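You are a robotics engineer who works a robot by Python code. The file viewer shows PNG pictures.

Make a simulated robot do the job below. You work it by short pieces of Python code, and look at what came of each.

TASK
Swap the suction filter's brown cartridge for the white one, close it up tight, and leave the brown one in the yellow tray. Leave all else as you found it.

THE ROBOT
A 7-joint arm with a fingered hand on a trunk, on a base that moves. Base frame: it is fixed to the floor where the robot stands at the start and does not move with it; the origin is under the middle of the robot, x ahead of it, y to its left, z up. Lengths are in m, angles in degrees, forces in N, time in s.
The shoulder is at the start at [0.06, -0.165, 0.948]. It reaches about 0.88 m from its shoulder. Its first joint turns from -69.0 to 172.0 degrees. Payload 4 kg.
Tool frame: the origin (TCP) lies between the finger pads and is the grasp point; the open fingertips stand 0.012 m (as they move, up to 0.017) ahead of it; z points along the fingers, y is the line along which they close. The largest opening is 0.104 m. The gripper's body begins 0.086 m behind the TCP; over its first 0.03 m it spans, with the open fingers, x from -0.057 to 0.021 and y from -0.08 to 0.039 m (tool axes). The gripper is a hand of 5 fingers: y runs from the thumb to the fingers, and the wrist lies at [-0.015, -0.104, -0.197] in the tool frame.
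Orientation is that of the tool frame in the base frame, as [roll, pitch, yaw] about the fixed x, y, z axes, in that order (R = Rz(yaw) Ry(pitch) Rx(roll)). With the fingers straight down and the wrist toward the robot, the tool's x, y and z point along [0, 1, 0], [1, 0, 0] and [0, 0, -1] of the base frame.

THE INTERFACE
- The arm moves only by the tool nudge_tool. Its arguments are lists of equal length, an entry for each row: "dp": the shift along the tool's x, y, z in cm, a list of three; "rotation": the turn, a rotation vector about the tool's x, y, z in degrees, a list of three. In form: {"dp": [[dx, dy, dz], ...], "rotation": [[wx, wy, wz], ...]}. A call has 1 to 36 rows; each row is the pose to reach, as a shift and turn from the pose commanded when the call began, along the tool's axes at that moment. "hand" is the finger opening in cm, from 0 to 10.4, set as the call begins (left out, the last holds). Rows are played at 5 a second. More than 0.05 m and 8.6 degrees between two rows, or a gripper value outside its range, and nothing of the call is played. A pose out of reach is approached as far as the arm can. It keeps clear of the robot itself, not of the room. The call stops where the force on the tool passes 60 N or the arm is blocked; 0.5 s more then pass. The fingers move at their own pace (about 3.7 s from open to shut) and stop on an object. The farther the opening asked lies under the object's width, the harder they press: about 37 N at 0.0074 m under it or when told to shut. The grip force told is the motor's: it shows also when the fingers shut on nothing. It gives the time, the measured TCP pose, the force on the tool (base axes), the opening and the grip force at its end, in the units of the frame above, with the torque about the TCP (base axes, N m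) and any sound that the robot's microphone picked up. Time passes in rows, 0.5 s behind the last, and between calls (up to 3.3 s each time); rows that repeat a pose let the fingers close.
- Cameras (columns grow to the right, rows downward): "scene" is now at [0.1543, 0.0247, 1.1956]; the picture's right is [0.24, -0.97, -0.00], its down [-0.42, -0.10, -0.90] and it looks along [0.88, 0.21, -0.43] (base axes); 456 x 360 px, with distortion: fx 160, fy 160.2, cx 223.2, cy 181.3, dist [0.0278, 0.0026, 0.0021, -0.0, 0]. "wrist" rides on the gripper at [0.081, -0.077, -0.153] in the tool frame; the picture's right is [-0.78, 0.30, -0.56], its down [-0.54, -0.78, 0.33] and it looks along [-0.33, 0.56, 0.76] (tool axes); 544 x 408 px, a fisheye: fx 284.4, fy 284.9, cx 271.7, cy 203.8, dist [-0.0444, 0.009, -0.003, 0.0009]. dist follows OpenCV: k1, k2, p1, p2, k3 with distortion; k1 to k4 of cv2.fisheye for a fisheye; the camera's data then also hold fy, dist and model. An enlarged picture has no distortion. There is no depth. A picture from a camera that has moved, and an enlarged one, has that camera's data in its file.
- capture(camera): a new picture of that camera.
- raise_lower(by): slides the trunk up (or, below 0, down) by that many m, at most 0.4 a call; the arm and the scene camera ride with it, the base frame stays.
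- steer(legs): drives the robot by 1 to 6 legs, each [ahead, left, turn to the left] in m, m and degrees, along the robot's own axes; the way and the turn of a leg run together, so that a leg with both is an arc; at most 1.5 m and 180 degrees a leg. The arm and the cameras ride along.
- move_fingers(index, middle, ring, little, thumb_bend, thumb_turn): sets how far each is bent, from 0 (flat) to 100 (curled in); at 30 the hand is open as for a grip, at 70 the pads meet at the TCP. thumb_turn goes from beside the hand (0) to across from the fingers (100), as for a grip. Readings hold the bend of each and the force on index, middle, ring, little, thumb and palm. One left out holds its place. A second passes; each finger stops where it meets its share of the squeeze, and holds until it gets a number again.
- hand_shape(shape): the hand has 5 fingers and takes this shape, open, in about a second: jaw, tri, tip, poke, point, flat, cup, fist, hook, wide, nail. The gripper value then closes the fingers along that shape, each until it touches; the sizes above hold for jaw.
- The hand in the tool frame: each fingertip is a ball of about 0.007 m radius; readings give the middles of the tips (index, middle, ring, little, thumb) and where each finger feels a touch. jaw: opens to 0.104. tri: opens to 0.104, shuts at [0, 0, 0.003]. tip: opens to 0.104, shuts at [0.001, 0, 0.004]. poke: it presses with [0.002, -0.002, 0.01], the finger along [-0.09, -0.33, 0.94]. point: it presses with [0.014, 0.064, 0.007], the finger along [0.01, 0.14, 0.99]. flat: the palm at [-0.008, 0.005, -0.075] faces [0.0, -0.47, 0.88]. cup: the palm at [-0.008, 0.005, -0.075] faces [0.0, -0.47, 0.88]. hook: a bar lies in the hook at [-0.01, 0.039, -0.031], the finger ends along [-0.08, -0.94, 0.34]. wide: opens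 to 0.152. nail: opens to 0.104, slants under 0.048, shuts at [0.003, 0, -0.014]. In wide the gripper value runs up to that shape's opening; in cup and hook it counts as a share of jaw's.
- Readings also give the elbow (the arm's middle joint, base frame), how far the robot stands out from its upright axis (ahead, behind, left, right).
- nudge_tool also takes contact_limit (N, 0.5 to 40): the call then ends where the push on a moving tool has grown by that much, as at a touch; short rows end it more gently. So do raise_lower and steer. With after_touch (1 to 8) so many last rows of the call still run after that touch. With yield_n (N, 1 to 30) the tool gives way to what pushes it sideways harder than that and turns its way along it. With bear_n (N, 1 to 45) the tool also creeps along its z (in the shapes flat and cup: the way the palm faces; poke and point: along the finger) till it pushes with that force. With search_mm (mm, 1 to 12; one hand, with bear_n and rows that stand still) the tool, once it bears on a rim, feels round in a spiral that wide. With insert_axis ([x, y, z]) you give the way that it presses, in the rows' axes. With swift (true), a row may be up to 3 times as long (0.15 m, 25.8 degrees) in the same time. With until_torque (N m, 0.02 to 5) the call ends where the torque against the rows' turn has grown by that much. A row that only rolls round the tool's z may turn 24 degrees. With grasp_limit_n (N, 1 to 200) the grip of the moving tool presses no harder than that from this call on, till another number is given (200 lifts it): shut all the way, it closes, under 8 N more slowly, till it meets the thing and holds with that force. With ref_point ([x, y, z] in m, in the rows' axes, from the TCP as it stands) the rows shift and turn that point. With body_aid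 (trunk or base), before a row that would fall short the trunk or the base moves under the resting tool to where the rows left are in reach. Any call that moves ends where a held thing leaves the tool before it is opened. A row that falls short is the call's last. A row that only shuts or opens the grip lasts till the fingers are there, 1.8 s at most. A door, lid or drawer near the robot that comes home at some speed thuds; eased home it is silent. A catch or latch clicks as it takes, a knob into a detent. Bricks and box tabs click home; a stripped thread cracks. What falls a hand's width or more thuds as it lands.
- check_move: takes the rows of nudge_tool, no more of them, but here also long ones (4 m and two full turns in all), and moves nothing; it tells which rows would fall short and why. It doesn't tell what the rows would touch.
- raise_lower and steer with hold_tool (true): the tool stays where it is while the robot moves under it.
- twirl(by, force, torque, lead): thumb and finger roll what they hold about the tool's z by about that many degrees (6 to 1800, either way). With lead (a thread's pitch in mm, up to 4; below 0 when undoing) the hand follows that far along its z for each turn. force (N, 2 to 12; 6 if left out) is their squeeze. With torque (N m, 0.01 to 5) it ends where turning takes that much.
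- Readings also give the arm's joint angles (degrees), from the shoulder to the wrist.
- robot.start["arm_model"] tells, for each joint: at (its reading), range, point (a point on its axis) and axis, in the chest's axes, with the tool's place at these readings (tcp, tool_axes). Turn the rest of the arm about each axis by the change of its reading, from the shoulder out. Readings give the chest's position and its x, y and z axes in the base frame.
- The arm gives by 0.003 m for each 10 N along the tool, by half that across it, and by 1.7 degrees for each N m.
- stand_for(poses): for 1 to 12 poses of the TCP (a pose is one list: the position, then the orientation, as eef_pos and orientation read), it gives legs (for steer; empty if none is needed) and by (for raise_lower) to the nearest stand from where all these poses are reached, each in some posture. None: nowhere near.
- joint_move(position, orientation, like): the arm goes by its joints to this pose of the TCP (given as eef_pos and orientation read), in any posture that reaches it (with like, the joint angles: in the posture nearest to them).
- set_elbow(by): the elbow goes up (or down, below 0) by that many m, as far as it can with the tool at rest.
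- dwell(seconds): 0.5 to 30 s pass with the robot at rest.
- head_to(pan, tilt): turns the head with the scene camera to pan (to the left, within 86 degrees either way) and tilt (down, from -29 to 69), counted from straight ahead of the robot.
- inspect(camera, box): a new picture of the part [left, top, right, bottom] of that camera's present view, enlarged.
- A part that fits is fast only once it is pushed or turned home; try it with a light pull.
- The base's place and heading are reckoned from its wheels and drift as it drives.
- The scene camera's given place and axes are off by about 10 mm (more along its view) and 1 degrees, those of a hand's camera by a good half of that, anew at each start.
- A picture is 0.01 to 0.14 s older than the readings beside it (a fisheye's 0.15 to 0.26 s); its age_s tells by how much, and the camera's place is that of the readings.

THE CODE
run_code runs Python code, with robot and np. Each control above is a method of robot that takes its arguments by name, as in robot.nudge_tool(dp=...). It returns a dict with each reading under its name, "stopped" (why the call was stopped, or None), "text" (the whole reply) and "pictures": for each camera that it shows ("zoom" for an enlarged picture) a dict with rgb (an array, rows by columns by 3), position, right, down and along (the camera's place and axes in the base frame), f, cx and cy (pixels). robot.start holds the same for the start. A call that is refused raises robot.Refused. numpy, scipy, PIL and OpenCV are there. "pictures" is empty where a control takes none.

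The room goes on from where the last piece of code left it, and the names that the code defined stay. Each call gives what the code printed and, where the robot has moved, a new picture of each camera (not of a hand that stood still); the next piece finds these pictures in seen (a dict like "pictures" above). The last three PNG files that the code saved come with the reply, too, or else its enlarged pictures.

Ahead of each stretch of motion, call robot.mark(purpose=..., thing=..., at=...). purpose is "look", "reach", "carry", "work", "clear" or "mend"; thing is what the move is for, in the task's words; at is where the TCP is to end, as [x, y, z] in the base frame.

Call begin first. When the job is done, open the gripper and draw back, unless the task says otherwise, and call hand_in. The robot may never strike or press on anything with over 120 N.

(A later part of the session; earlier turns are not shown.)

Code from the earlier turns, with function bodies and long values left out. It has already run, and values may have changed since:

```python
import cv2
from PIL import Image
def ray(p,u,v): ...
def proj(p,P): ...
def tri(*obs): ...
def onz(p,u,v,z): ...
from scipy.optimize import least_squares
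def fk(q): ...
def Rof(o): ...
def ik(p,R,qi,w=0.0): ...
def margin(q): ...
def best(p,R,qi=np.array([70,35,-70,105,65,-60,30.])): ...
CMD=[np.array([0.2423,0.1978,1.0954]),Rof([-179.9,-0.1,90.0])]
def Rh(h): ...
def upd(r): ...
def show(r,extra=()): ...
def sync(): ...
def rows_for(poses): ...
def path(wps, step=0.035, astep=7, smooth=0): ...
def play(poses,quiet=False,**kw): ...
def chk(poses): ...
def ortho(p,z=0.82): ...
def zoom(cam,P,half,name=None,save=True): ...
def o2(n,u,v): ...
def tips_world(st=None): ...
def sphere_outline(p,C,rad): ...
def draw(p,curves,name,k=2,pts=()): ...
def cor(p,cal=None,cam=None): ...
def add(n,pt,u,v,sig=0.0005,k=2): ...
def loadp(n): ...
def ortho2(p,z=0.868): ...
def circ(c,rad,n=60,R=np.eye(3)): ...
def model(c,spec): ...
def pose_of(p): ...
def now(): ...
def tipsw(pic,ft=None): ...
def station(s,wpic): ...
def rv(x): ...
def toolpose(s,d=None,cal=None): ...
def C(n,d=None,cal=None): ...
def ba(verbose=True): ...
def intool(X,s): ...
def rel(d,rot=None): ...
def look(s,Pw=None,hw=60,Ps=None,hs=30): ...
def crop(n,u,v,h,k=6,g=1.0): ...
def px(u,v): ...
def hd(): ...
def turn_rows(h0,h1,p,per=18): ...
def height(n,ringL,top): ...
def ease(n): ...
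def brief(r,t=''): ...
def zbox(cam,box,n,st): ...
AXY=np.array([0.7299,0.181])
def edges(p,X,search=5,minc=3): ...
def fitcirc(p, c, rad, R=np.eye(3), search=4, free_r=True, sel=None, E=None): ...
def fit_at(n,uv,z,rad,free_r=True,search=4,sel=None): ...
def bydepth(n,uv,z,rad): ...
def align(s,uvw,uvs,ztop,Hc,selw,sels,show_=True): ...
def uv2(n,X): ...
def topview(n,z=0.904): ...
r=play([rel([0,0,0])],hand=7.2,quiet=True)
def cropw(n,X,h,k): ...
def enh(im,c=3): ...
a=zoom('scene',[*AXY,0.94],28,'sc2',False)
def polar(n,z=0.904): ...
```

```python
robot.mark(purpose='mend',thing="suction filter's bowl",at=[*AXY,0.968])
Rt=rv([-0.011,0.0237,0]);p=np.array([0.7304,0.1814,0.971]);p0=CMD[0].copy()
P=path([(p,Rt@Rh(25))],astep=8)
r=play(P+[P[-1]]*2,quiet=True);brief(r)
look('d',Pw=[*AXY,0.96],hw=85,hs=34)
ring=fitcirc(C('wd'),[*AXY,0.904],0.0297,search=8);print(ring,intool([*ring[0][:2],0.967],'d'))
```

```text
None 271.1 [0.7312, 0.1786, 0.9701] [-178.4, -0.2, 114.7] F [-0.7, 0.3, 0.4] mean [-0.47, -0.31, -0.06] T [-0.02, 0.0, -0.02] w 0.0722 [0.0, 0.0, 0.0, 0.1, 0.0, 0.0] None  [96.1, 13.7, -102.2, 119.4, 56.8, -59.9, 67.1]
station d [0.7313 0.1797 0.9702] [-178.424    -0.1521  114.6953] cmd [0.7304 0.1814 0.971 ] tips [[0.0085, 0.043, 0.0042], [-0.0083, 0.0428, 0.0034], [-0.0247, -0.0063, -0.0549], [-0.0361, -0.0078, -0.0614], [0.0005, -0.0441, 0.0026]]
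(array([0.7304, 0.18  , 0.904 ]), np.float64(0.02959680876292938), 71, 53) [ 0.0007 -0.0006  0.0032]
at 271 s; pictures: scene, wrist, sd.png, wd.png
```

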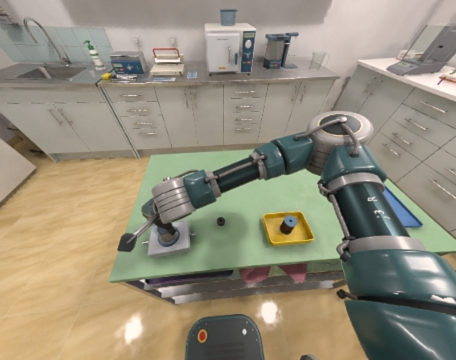

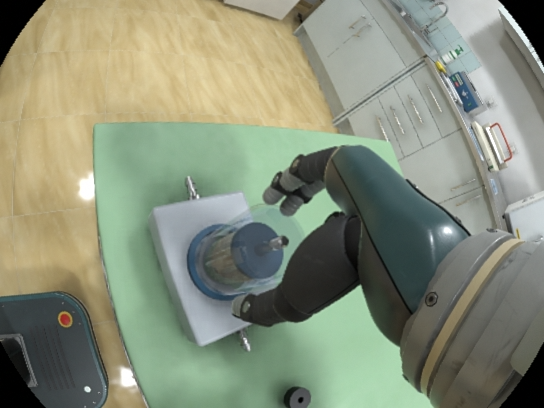

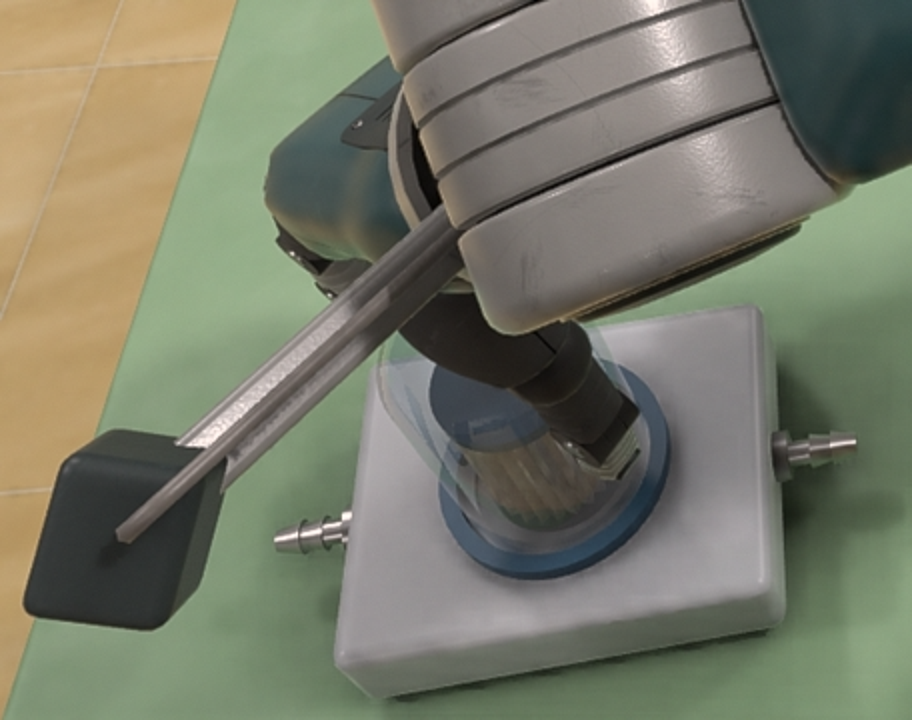

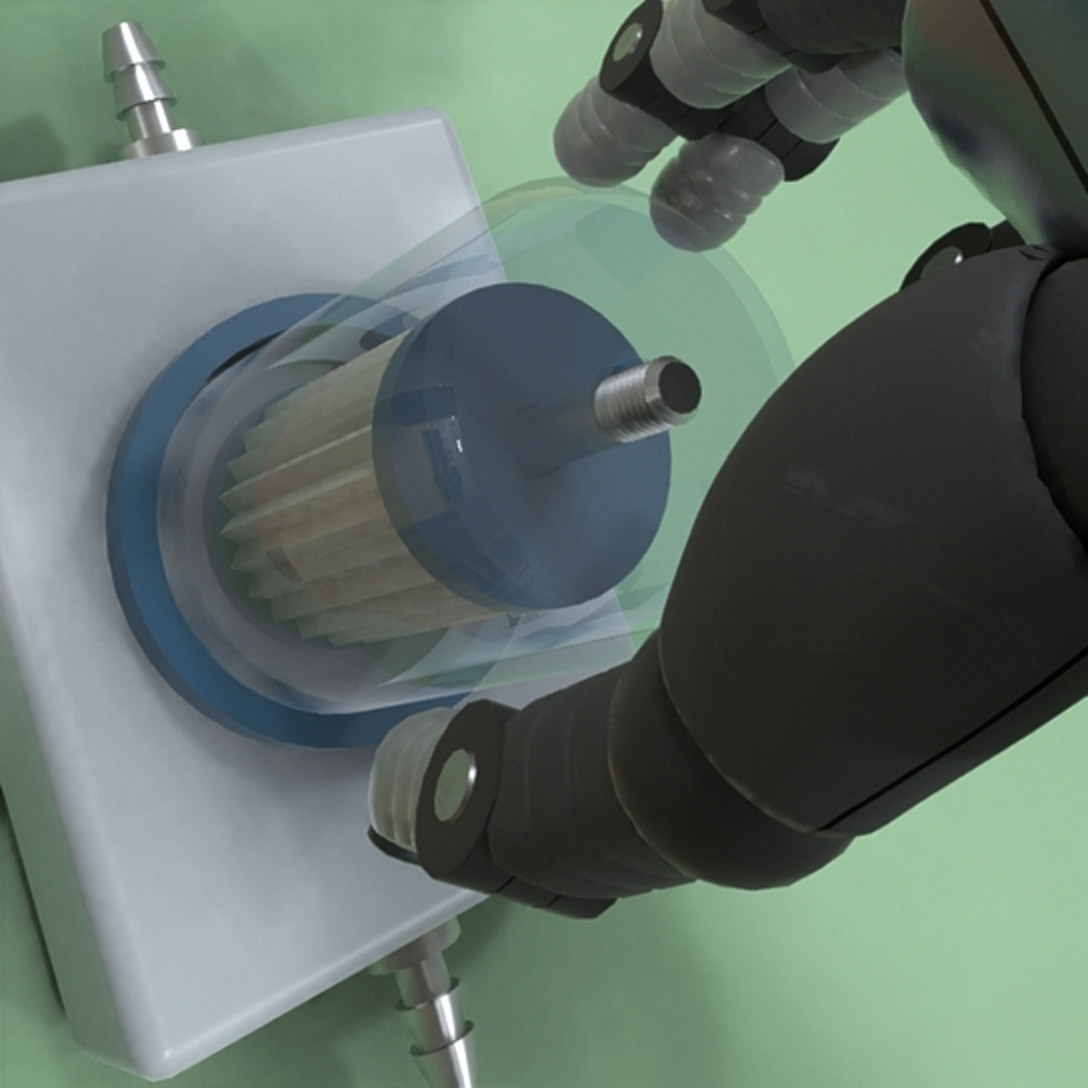

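```python
rod=onz(C('wd'),*px(680,388),0.993);d=intool([*rod[:2],0.967],'d');print(d)
r=play([rel([d[0]+0.0003,d[1]+0.0011,0])]*4,hand=0,grasp_limit_n=12,quiet=True);brief(r)
if min(r['finger forces'][0],r['finger forces'][4])<3:
    r=upd(robot.dwell(seconds=0.8));brief(r)
look('e',Pw=[*AXY,0.96],hw=85,hs=34)
a=zoom('wrist',[*AXY,0.904],56,'we2',False);a['st']='e'
def polar(n,z=0.904,a0=40):
    p=C(n);c=fitcirc(p,[*AXY,z],0.0297,search=9)[0];c=fitcirc(p,c,0.0349,search=3)[0];print(n,c)
    th=np.radians(np.linspace(a0,a0+240,1440));rr=np.linspace(0.036,0.024,300);T_,R_=np.meshgrid(th,rr)
    X=np.stack([c[0]+R_*np.cos(T_),c[1]+R_*np.sin(T_),0*T_+z],-1);uv=proj(p,X.reshape(-1,3)).reshape(300,1440,2).astype(np.float32)
    im=cv2.remap(np.array(p['rgb']),uv[...,0],uv[...,1],cv2.INTER_CUBIC);im=cv2.blur(im,(15,1));im=np.clip((im.astype(float)-20)*1.8,0,255).astype(np.uint8)
    for a in range(a0,a0+241,20): cv2.putText(im,str(a),(int((a-a0)*6),14),0,0.5,(255,0,0),1)
    for k in range(25,36): y=int((36-k)*25);cv2.line(im,(0,y),(12,y),(255,0,0));cv2.putText(im,str(k),(14,y+4),0,0.4,(255,0,0),1)
    return im
Image.fromarray(np.vstack([polar(n) for n in ('wd','we2','se')])).save('a.png')
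```

```text
[0.0005 0.0004 0.0032]
 None 272.4 [0.7329, 0.1813, 0.9702] [-178.4, -0.2, 114.8] F [1.9, 0.7, 0.3] mean [-0.28, 0.31, -0.15] T [0.01, -0.04, -0.02] w 0.0534 [1.5, 0.0, 0.1, 0.1, 0.9, 0.0] [[0.0076, 0.0239, 0.0051], None, None, None, [-0.0011, -0.0324, 0.0033]]  [96.1, 13.4, -102.2, 119.2, 56.8, -60.0, 67.1]
 None 273.2 [0.7327, 0.1812, 0.9702] [-178.4, -0.2, 114.8] F [-0.4, 0.1, 0.8] mean [-0.15, 0.24, 0.19] T [0.0, -0.03, 0.01] w 0.0489 [5.8, 6.0, 0.0, 0.0, 11.5, 0.1] [[0.0086, 0.024, 0.0049], [-0.0077, 0.0248, 0.0052], None, None, [-0.0011, -0.0313, 0.0033]]  [96.1, 13.4, -102.2, 119.2, 56.8, -60.0, 67.1]
station e [0.7322 0.1813 0.9703] [-178.4384   -0.151   114.7621] cmd [0.7314 0.1828 0.971 ] tips [[0.0091, 0.0302, 0.0038], [-0.0079, 0.0296, 0.0037], [-0.0249, -0.0069, -0.061], [-0.0354, -0.0068, -0.0664], [-0.0003, -0.0361, 0.0027]]
wd [0.7309 0.1804 0.904 ]
we2 [0.731  0.1805 0.904 ]
se [0.7301 0.1813 0.904 ]
at 273 s; pictures: scene, wrist, se.png, we.png, a.png
```

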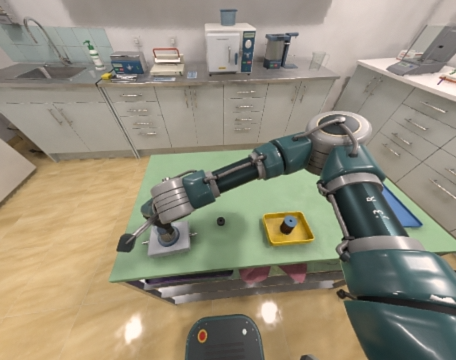

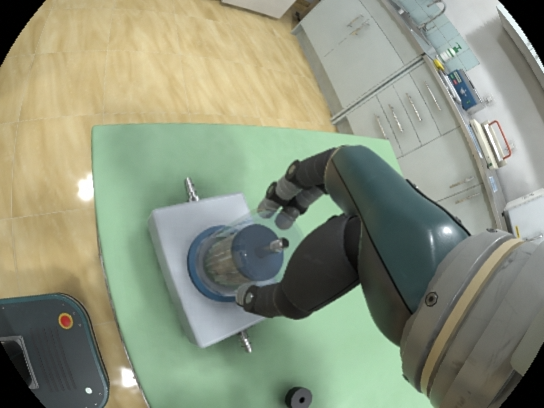

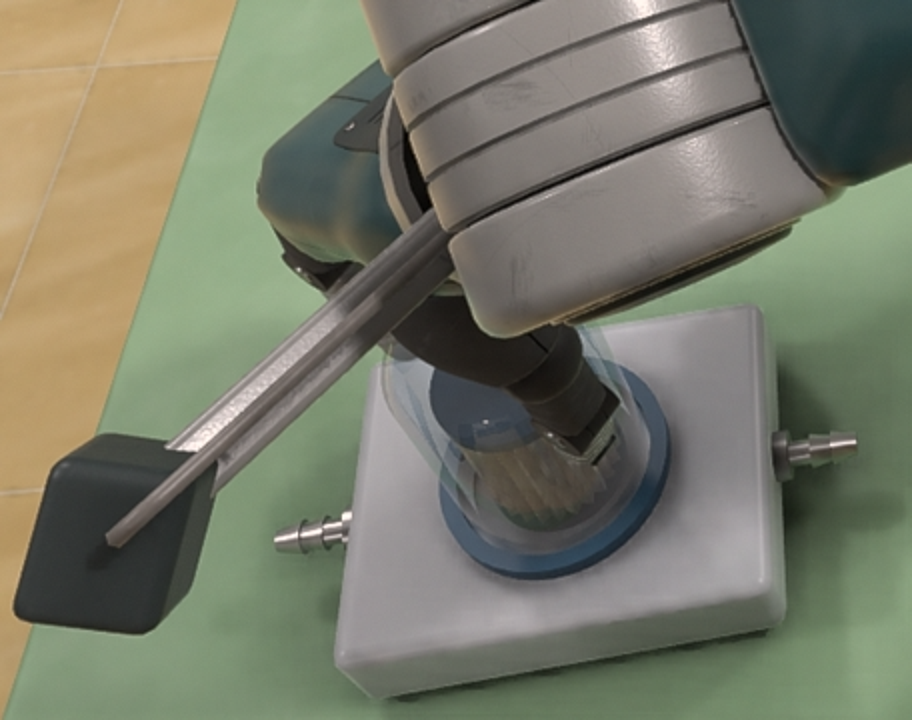

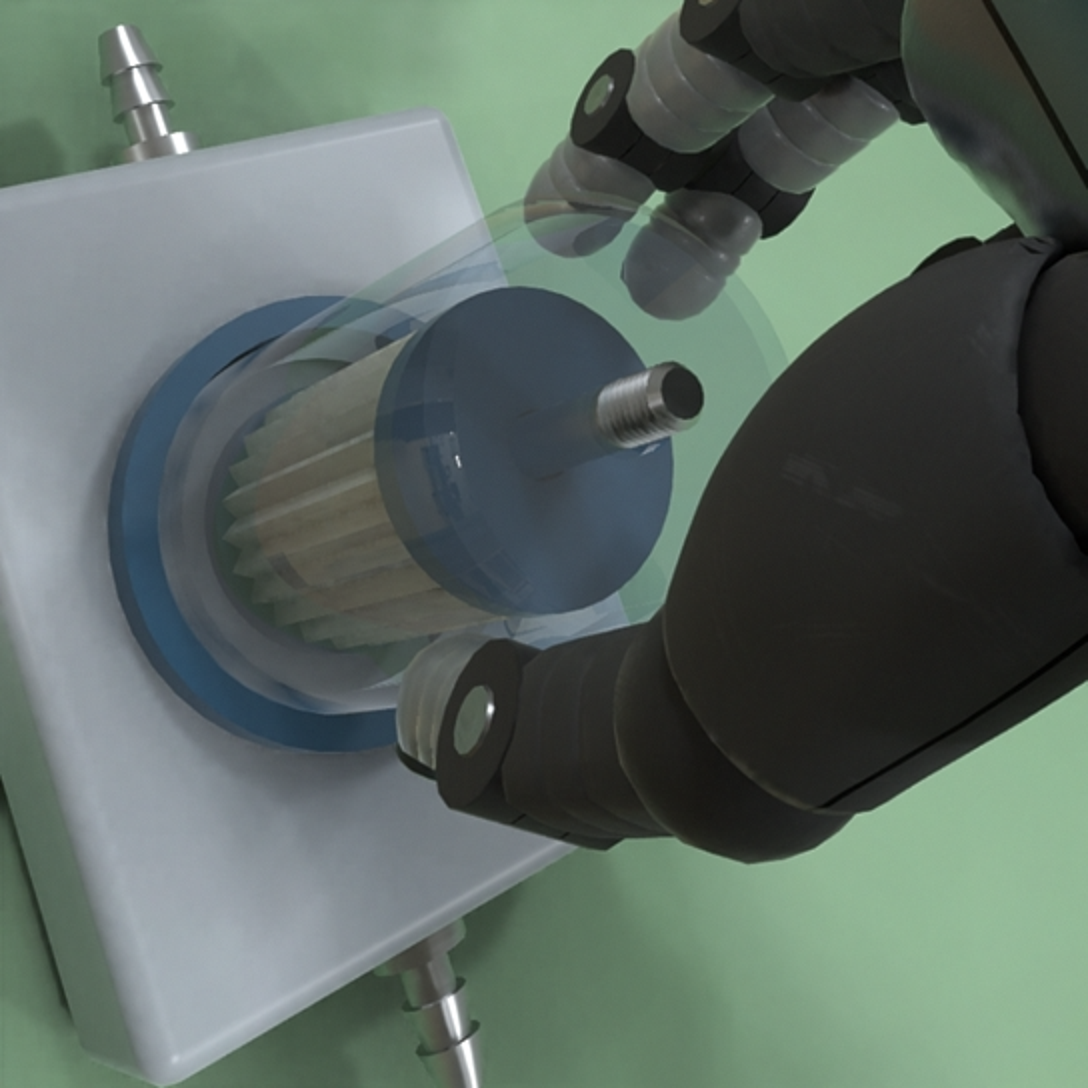

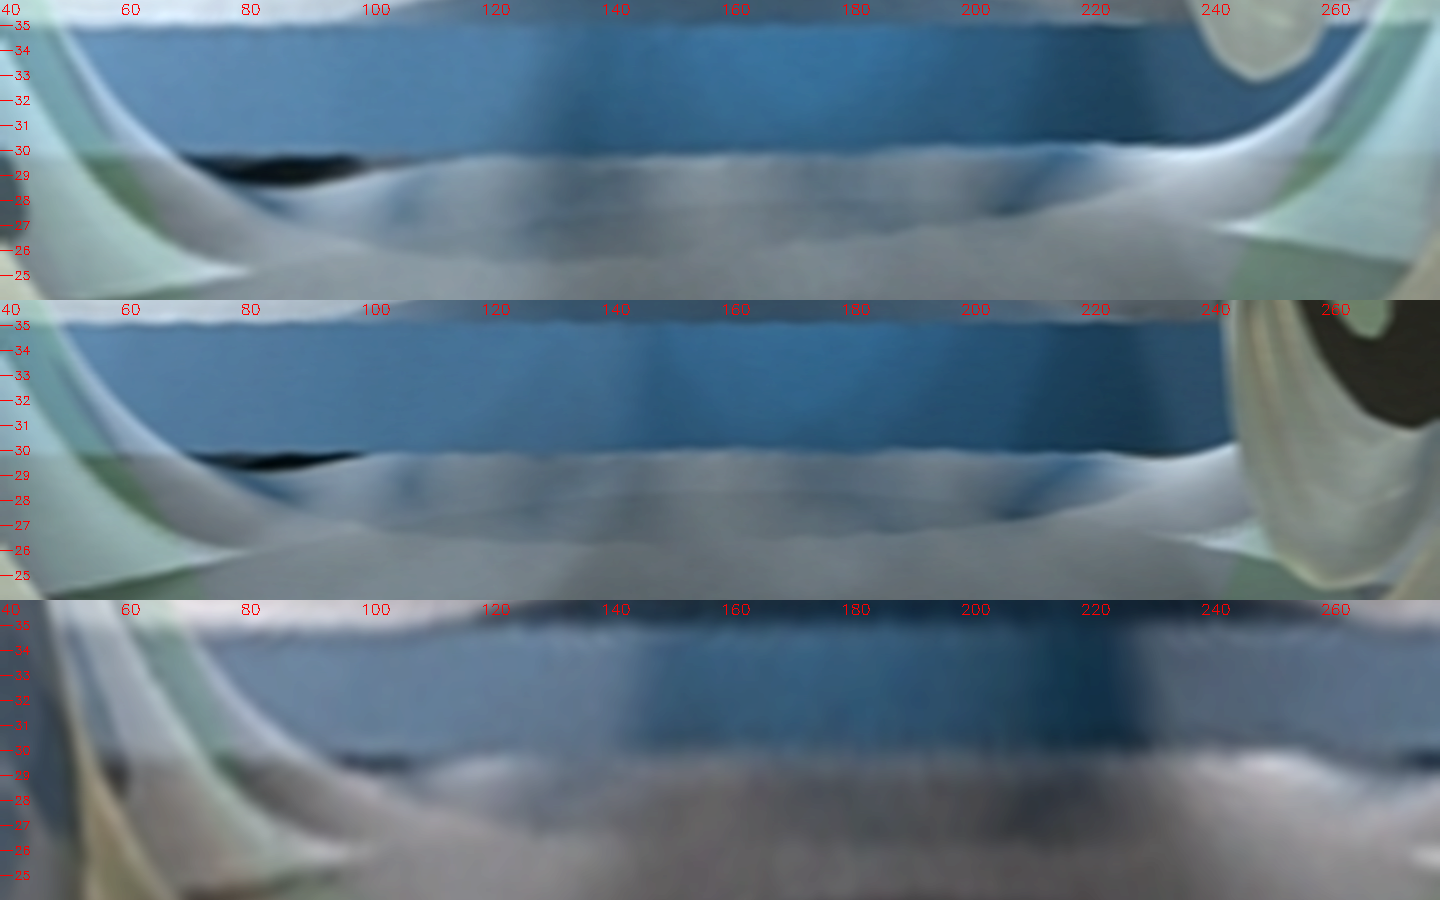

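```python
P=[(CMD[0].copy(),rv(np.array([0.003,-0.026,0])*u)@CMD[1]) for u in np.linspace(0.15,1,10)];P+=[P[-1]]*3
r=play(P,bear_n=2.5,quiet=True);brief(r);print(r['text'][-300:])
look('f',Pw=[*AXY,0.96],hw=85,hs=34)
a=zoom('wrist',[*AXY,0.904],56,'wf2',False);a['st']='f'
Image.fromarray(np.vstack([polar(n) for n in ('we2','wf2','sf')]+[cv2.resize(np.hstack([cropw(n,[*AXY,0.987],45,5) for n in ('wK','we','wf')]),(1440,480))])).save('a.png')
```

```text
None 275.9 [0.7322, 0.1821, 0.9655] [-179.5, 0.5, 114.9] F [0.2, 0.2, 2.8] mean [-0.14, 0.24, 1.89] T [-0.05, 0.1, 0.04] w 0.0492 [5.6, 5.7, 0.0, 0.0, 11.6, 0.0] [[0.0078, 0.0249, 0.0043], [-0.0082, 0.0251, 0.0039], None, None, [-0.0014, -0.0311, 0.0028]]  [95.4, 13.4, -102.6, 119.9, 54.1, -60.4, 68.1]
0, -210.0]
trunk travel left (down, up): [-0.706, 0.204]
robot x, y, heading: [0.3114, 0.1998, -25.8]
stands out: [0.458, 0.24, 0.24, 0.294]
chest position: [0.3126, 0.1939, 1.2061]
chest axes: [[0.9015, -0.4328, -0.0023], [0.4328, 0.9015, 0.0011], [0.0016, -0.002, 1.0]]
head pan, tilt: [-4.9, 48.0]
station f [0.7322 0.1818 0.9653] [-179.5368    0.5589  114.8977] cmd [0.7322 0.1821 0.9655] tips [[0.0087, 0.0289, 0.0042], [-0.0083, 0.0304, 0.0044], [-0.0259, -0.0036, -0.0655], [-0.0374, -0.0068, -0.0703], [0.0001, -0.0374, 0.0026]]
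we2 [0.731  0.1805 0.904 ]
wf2 [0.73   0.1814 0.904 ]
sf [0.7301 0.1813 0.904 ]
at 276 s; pictures: scene, wrist, sf.png, wf.png, a.png
```

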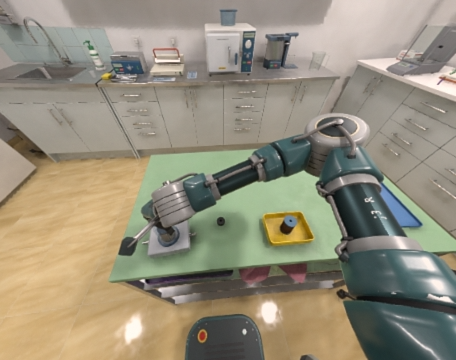

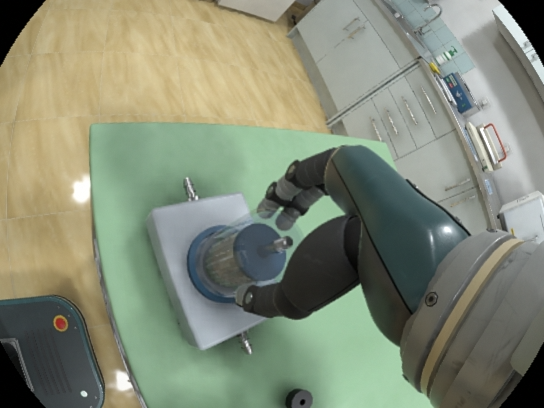

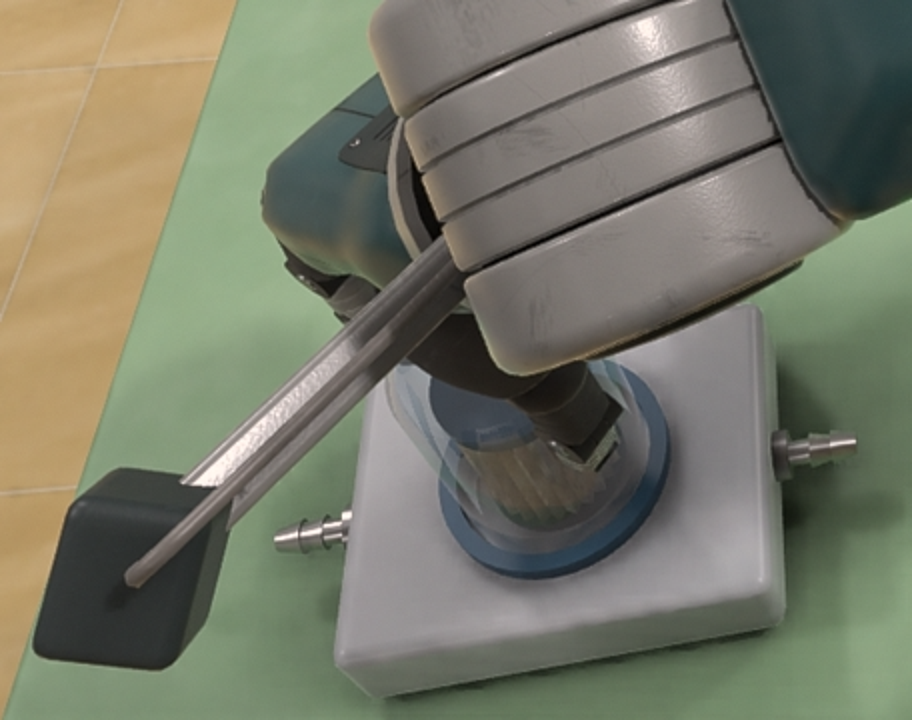

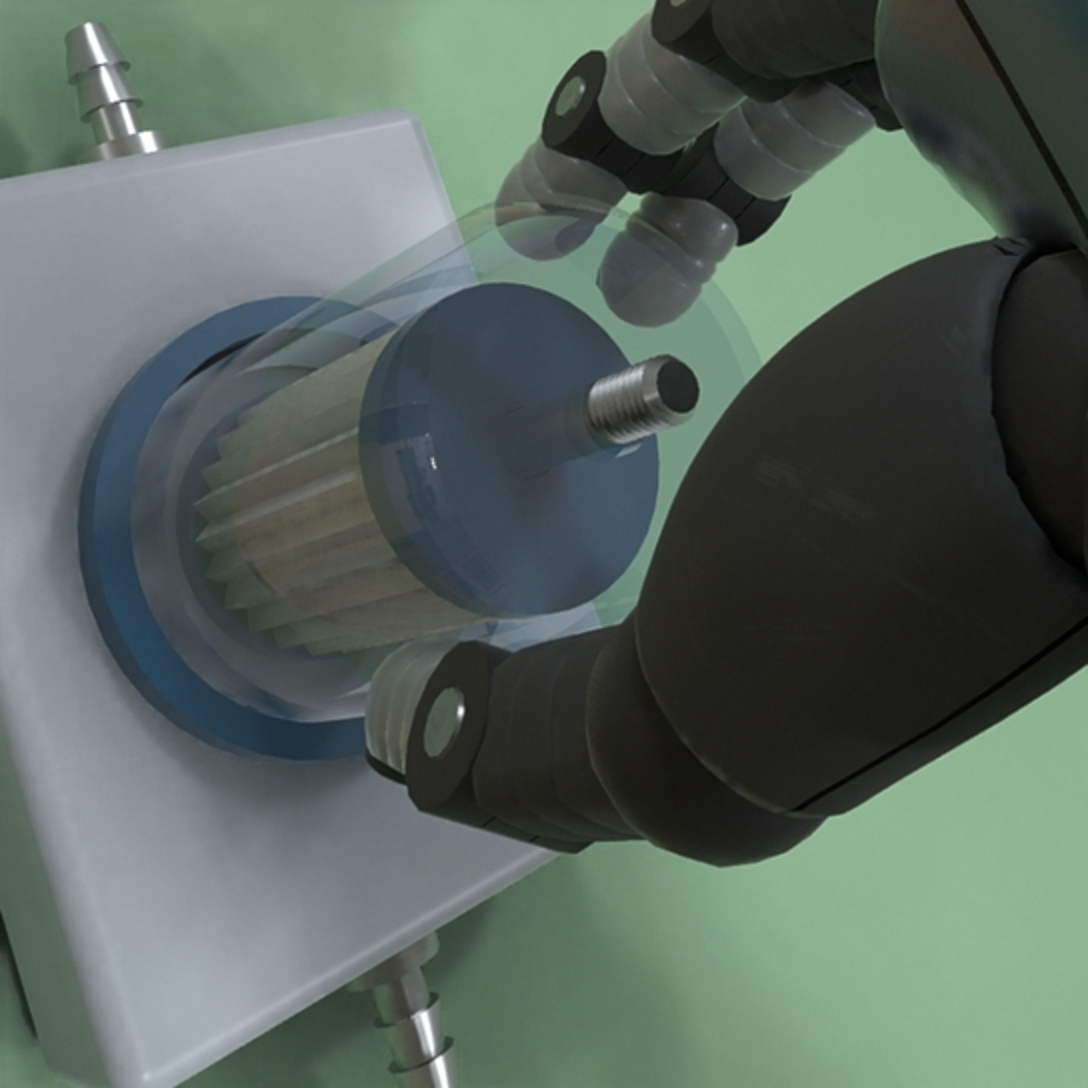

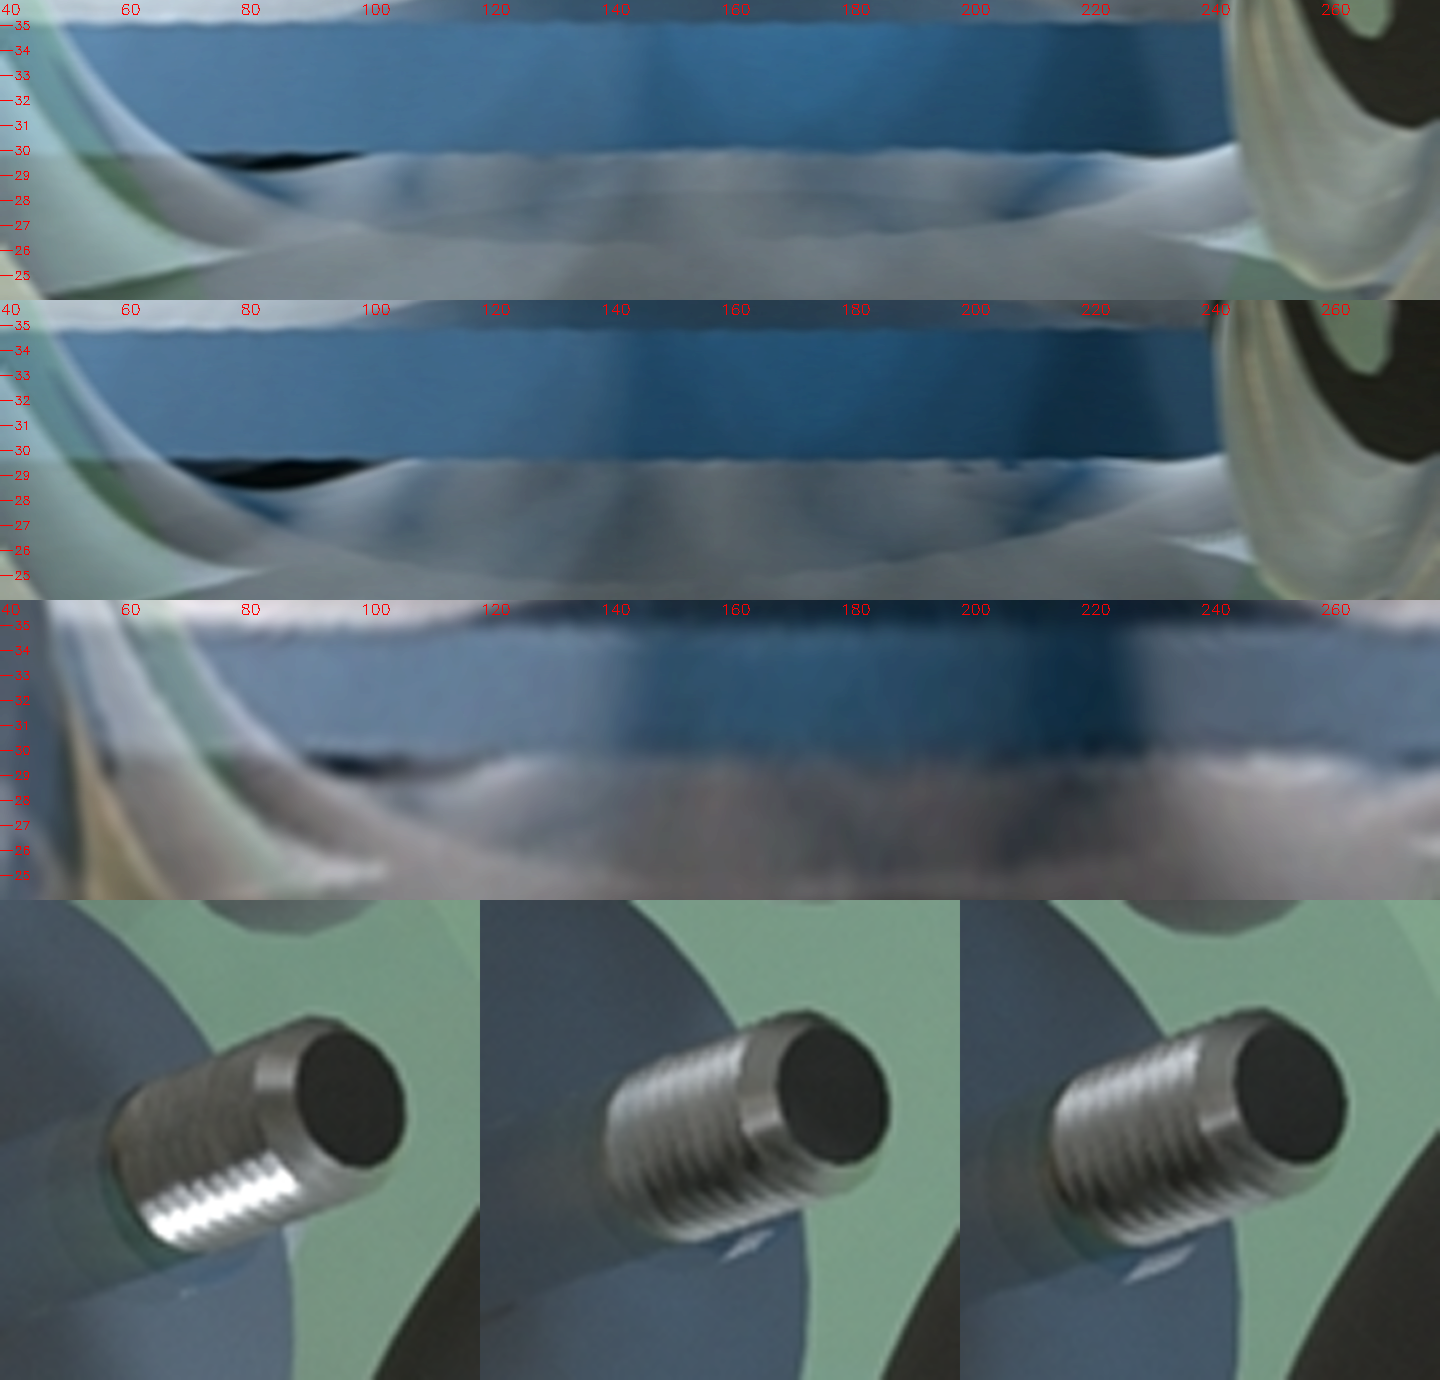

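```python
n1=onz(C('wMn'),*px(644,492),0.877);n2=onz(C('wYn'),*px(674,475),0.877);print(n1,n2)
NP=np.array([0.7022,-0.0025])
robot.mark(purpose='clear',thing="suction filter's bowl",at=[*AXY,1.03])
r=play([rel([0,0,-0.0005])]+[rel([0,0,-0.0005])]*3,hand=7.2,quiet=True);brief(r)
assert r['width']>0.064
robot.mark(purpose='reach',thing="suction filter's nut",at=[*NP,0.8745])
b=CMD[0][:2]
P=path([([*AXY,1.035],Rh(25)),([*(0.4*AXY+0.6*NP),1.02],Rh(55)),([*NP,0.96],Rh(70))],step=0.028,smooth=0.8)
r=play(P,quiet=True);brief(r)
r=upd(robot.hand_shape(shape='tip'))
P=path([([*NP,0.897],Rh(70))],step=0.014)
r=play(P+[P[-1]]*2,hand=4.6,quiet=True);brief(r)
look('g',Pw=[*NP,0.885],hw=60)
zbox('wrist',[250,0,385,115],'wg2','g');
```

```text
[ 0.703  -0.0023  0.877 ] [ 0.7028 -0.0019  0.877 ]
 None 277.7 [0.7324, 0.1821, 0.9653] [-179.7, 0.5, 114.9] F [0.2, -0.8, -0.7] mean [0.08, -0.15, -0.34] T [-0.01, 0.01, -0.01] w 0.0735 [0.0, 0.0, 0.1, 0.0, 0.0, 0.1] None  [95.3, 13.5, -102.6, 120.0, 53.8, -60.4, 68.3]
 None 280.8 [0.701, -0.0026, 0.9595] [179.6, 0.2, 159.9] F [-0.2, 0.6, 0.4] mean None T [0.0, 0.03, -0.01] w 0.0735 [0.0, 0.1, 0.0, 0.1, 0.1, 0.0] None  [88.4, 45.6, -97.6, 111.2, 108.0, -51.0, -38.9]
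 None 283.6 [0.7029, -0.0033, 0.8971] [179.6, 0.1, 160.4] F [0.2, 0.0, 0.7] mean [0.36, -0.07, -0.18] T [0.01, -0.01, -0.01] w 0.0438 [0.1, 0.1, 0.0, 0.0, 0.0, 0.0] None  [81.3, 44.1, -99.3, 107.8, 103.7, -46.9, -42.7]
station g [ 0.7024 -0.0023  0.8976] [179.6407   0.0766 160.3795] cmd [ 0.7022 -0.0025  0.897 ] tips [[-0.0004, 0.0304, 0.0044], [-0.0096, -0.0036, -0.0475], [-0.0254, -0.008, -0.0543], [-0.0363, -0.0088, -0.062], [0.0007, -0.0305, 0.0033]]
at 284 s; pictures: scene, wrist, sg.png, wg.png, wg2.png
```

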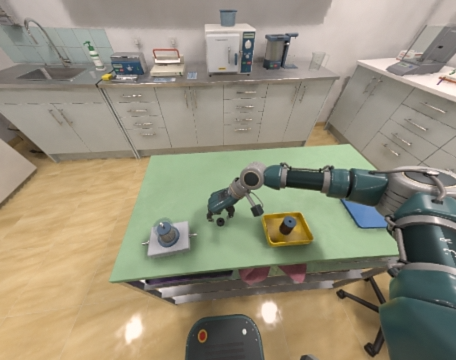

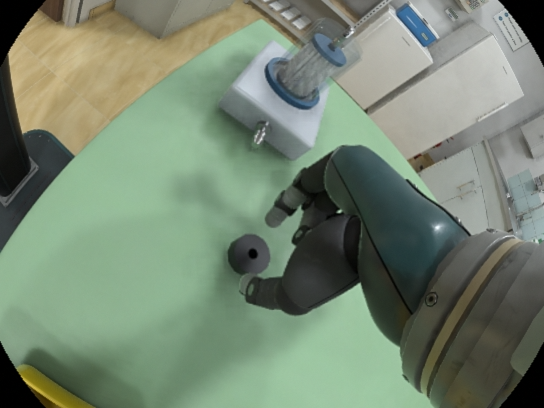

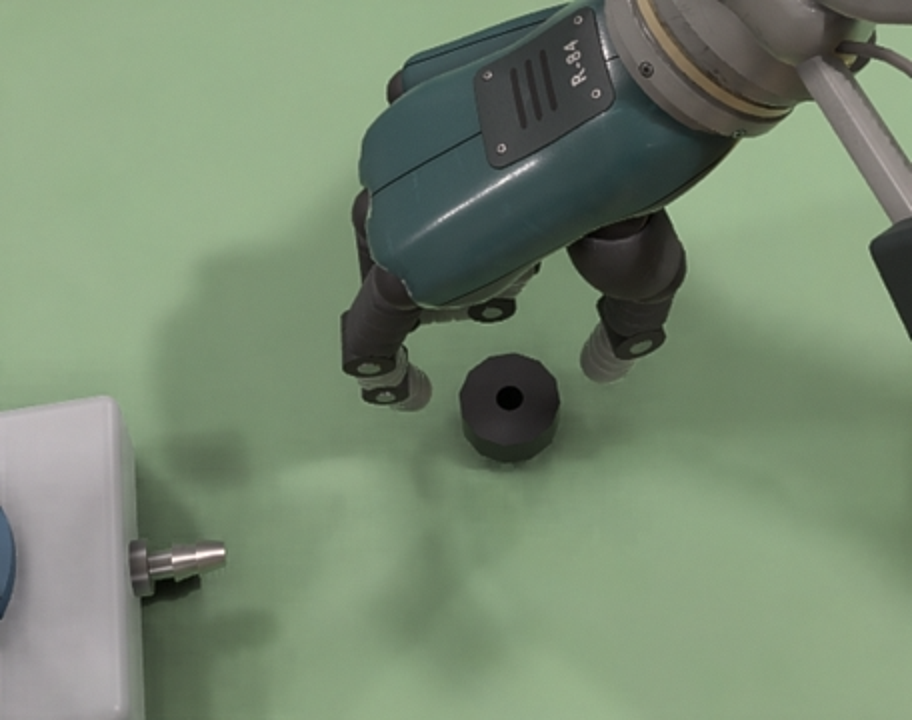

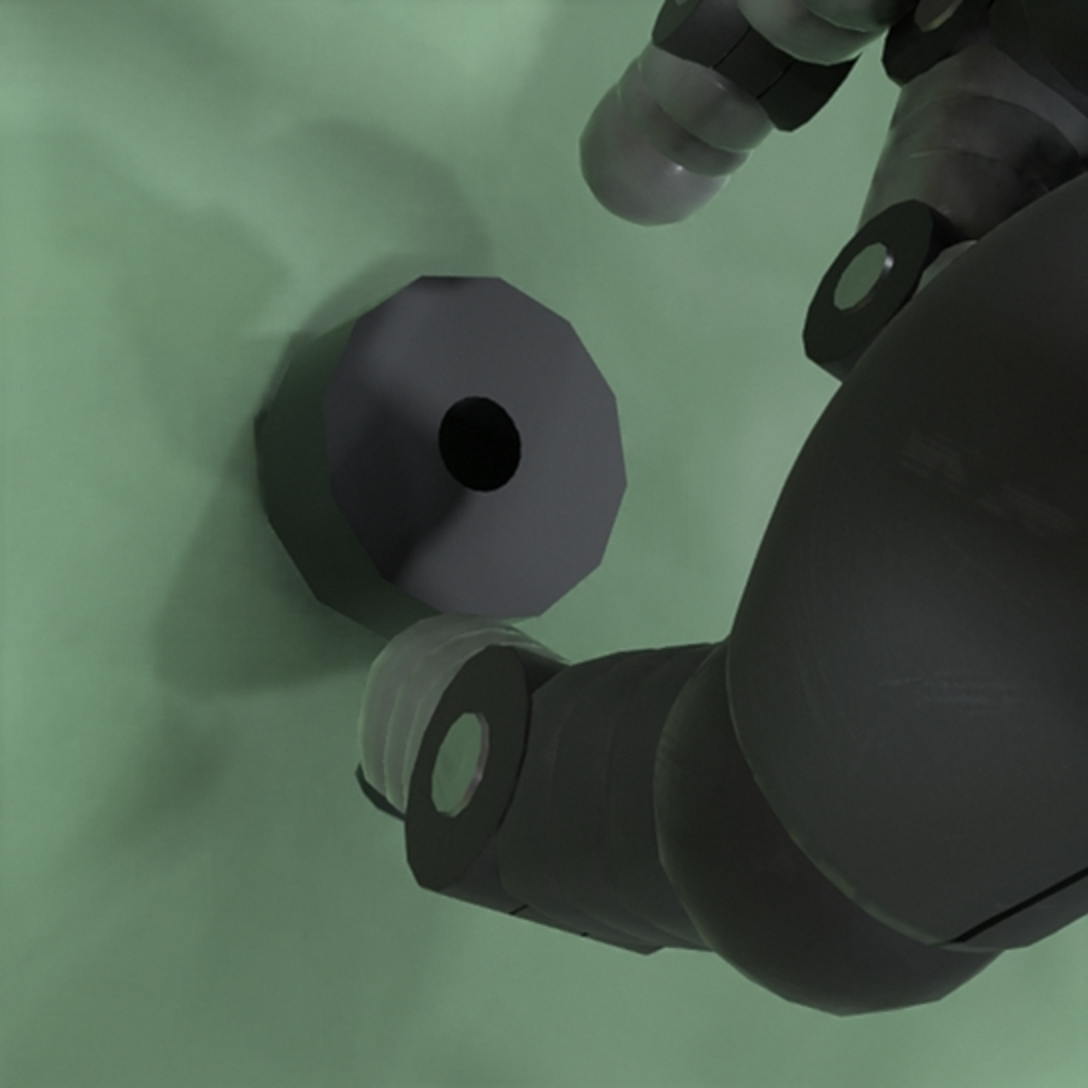

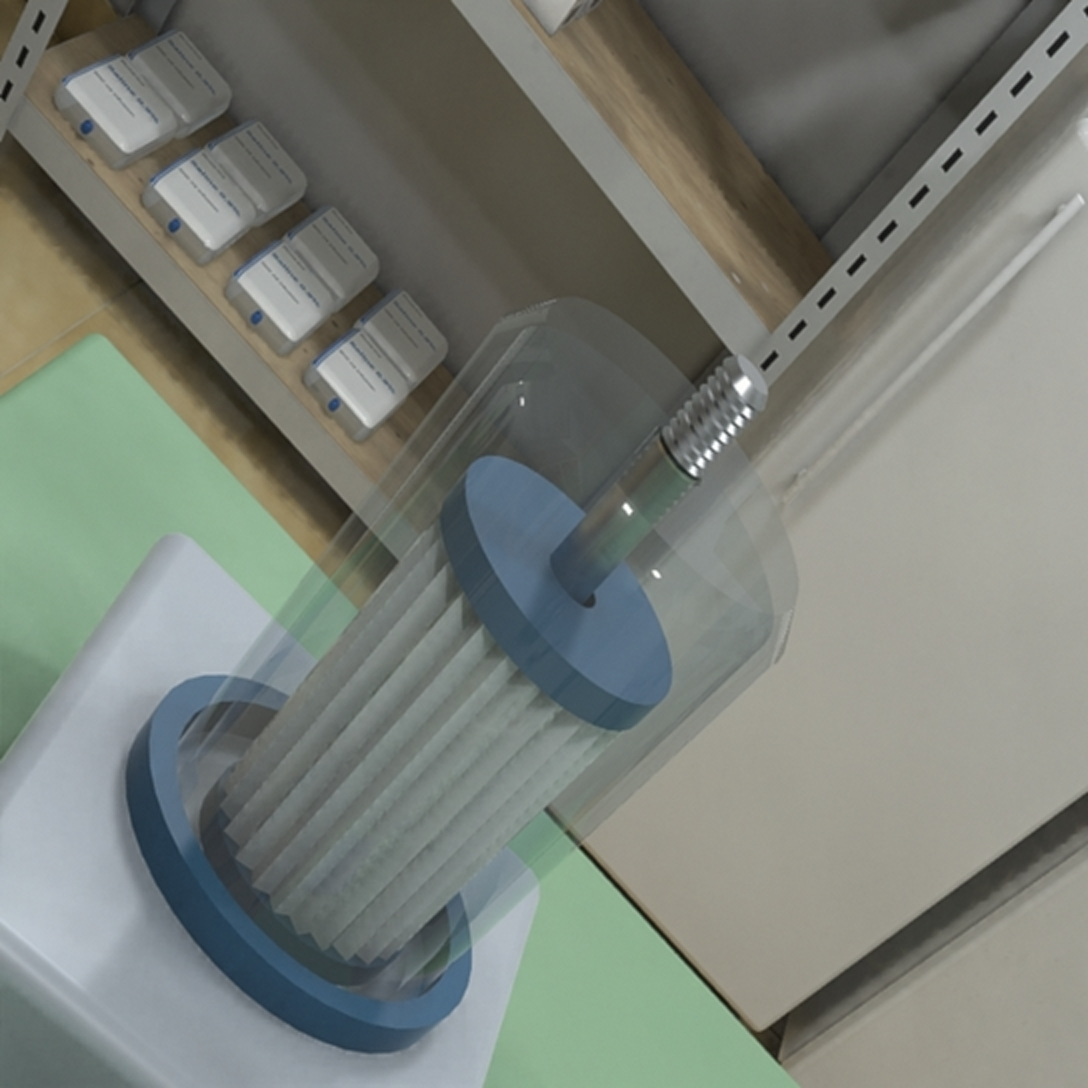

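```python
def facets(n,V,z):
    Q=np.array([onz(C(n),*px(u,v),z) for u,v in V])[:,:2]
    s=least_squares(lambda x:np.linalg.norm(Q-x[:2],axis=1)-x[2],[*Q.mean(0),0.0155]);c=s.x[:2]
    return c,s.x[2],np.degrees(np.angle(np.sum(((Q-c)[:,0]+1j*(Q-c)[:,1])**12)))/12
c,rad,ang=facets('wg',[(421,275),(498,277),(569,320),(616,395),(626,483),(599,565),(539,617),(356,319)],0.877);print(c,rad,ang,tri((C('wg'),*px(480,444)),(C('sg'),*px(509,398))))
hN=min([ang+15+30*k for k in range(-2,6)],key=lambda h:abs(h-70));print(hN)
X=onz(C('wg'),*px(480,444),0.877);a,R=toolpose('g');d=X-[0,0,0.0025]-a;print(d)
r=play(path([(CMD[0]+d,Rh(hN-0.4))],step=0.009),hand=3.9,quiet=True);brief(r)
r=play([rel([0,0,0])]*2,hand=0,grasp_limit_n=10,quiet=True);brief(r)
look('h',Pw=[*NP,0.875],hw=60)
```

```text
[ 0.7038 -0.0017] 0.016114692391349696 -4.927895490183804 (array([ 0.7018, -0.0026,  0.8802]), [0.0002, 0.0002])
70.0721045098162
[ 0.0014  0.0006 -0.0231]
 None 284.7 [0.7053, -0.0034, 0.873] [179.7, 0.0, 159.9] F [-0.1, -0.2, -0.5] mean None T [-0.01, 0.01, 0.01] w 0.0369 [0.0, 0.0, 0.0, 0.0, 0.0, 0.0] None  [79.5, 43.1, -101.1, 106.1, 102.7, -44.3, -43.7]
 None 286.2 [0.705, -0.0033, 0.8732] [179.6, 0.1, 159.8] F [0.7, 0.4, 0.2] mean [-0.1, 0.11, -0.09] T [0.0, -0.04, 0.0] w 0.0287 [9.3, 0.0, 0.0, 0.1, 9.2, 0.1] [[0.0007, 0.0164, 0.0043], None, None, None, [0.0005, -0.0157, 0.0037]]  [79.6, 43.2, -101.1, 106.1, 102.7, -44.3, -43.7]
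station h [ 0.7044 -0.0028  0.873 ] [179.601    0.0824 159.7854] cmd [ 0.7036 -0.0019  0.8739] tips [[0.0012, 0.02, 0.0038], [-0.0094, -0.0036, -0.053], [-0.026, -0.0069, -0.0623], [-0.036, -0.0083, -0.0671], [-0.0004, -0.0203, 0.0025]]
at 286 s; pictures: scene, wrist, sh.png, wh.png
```

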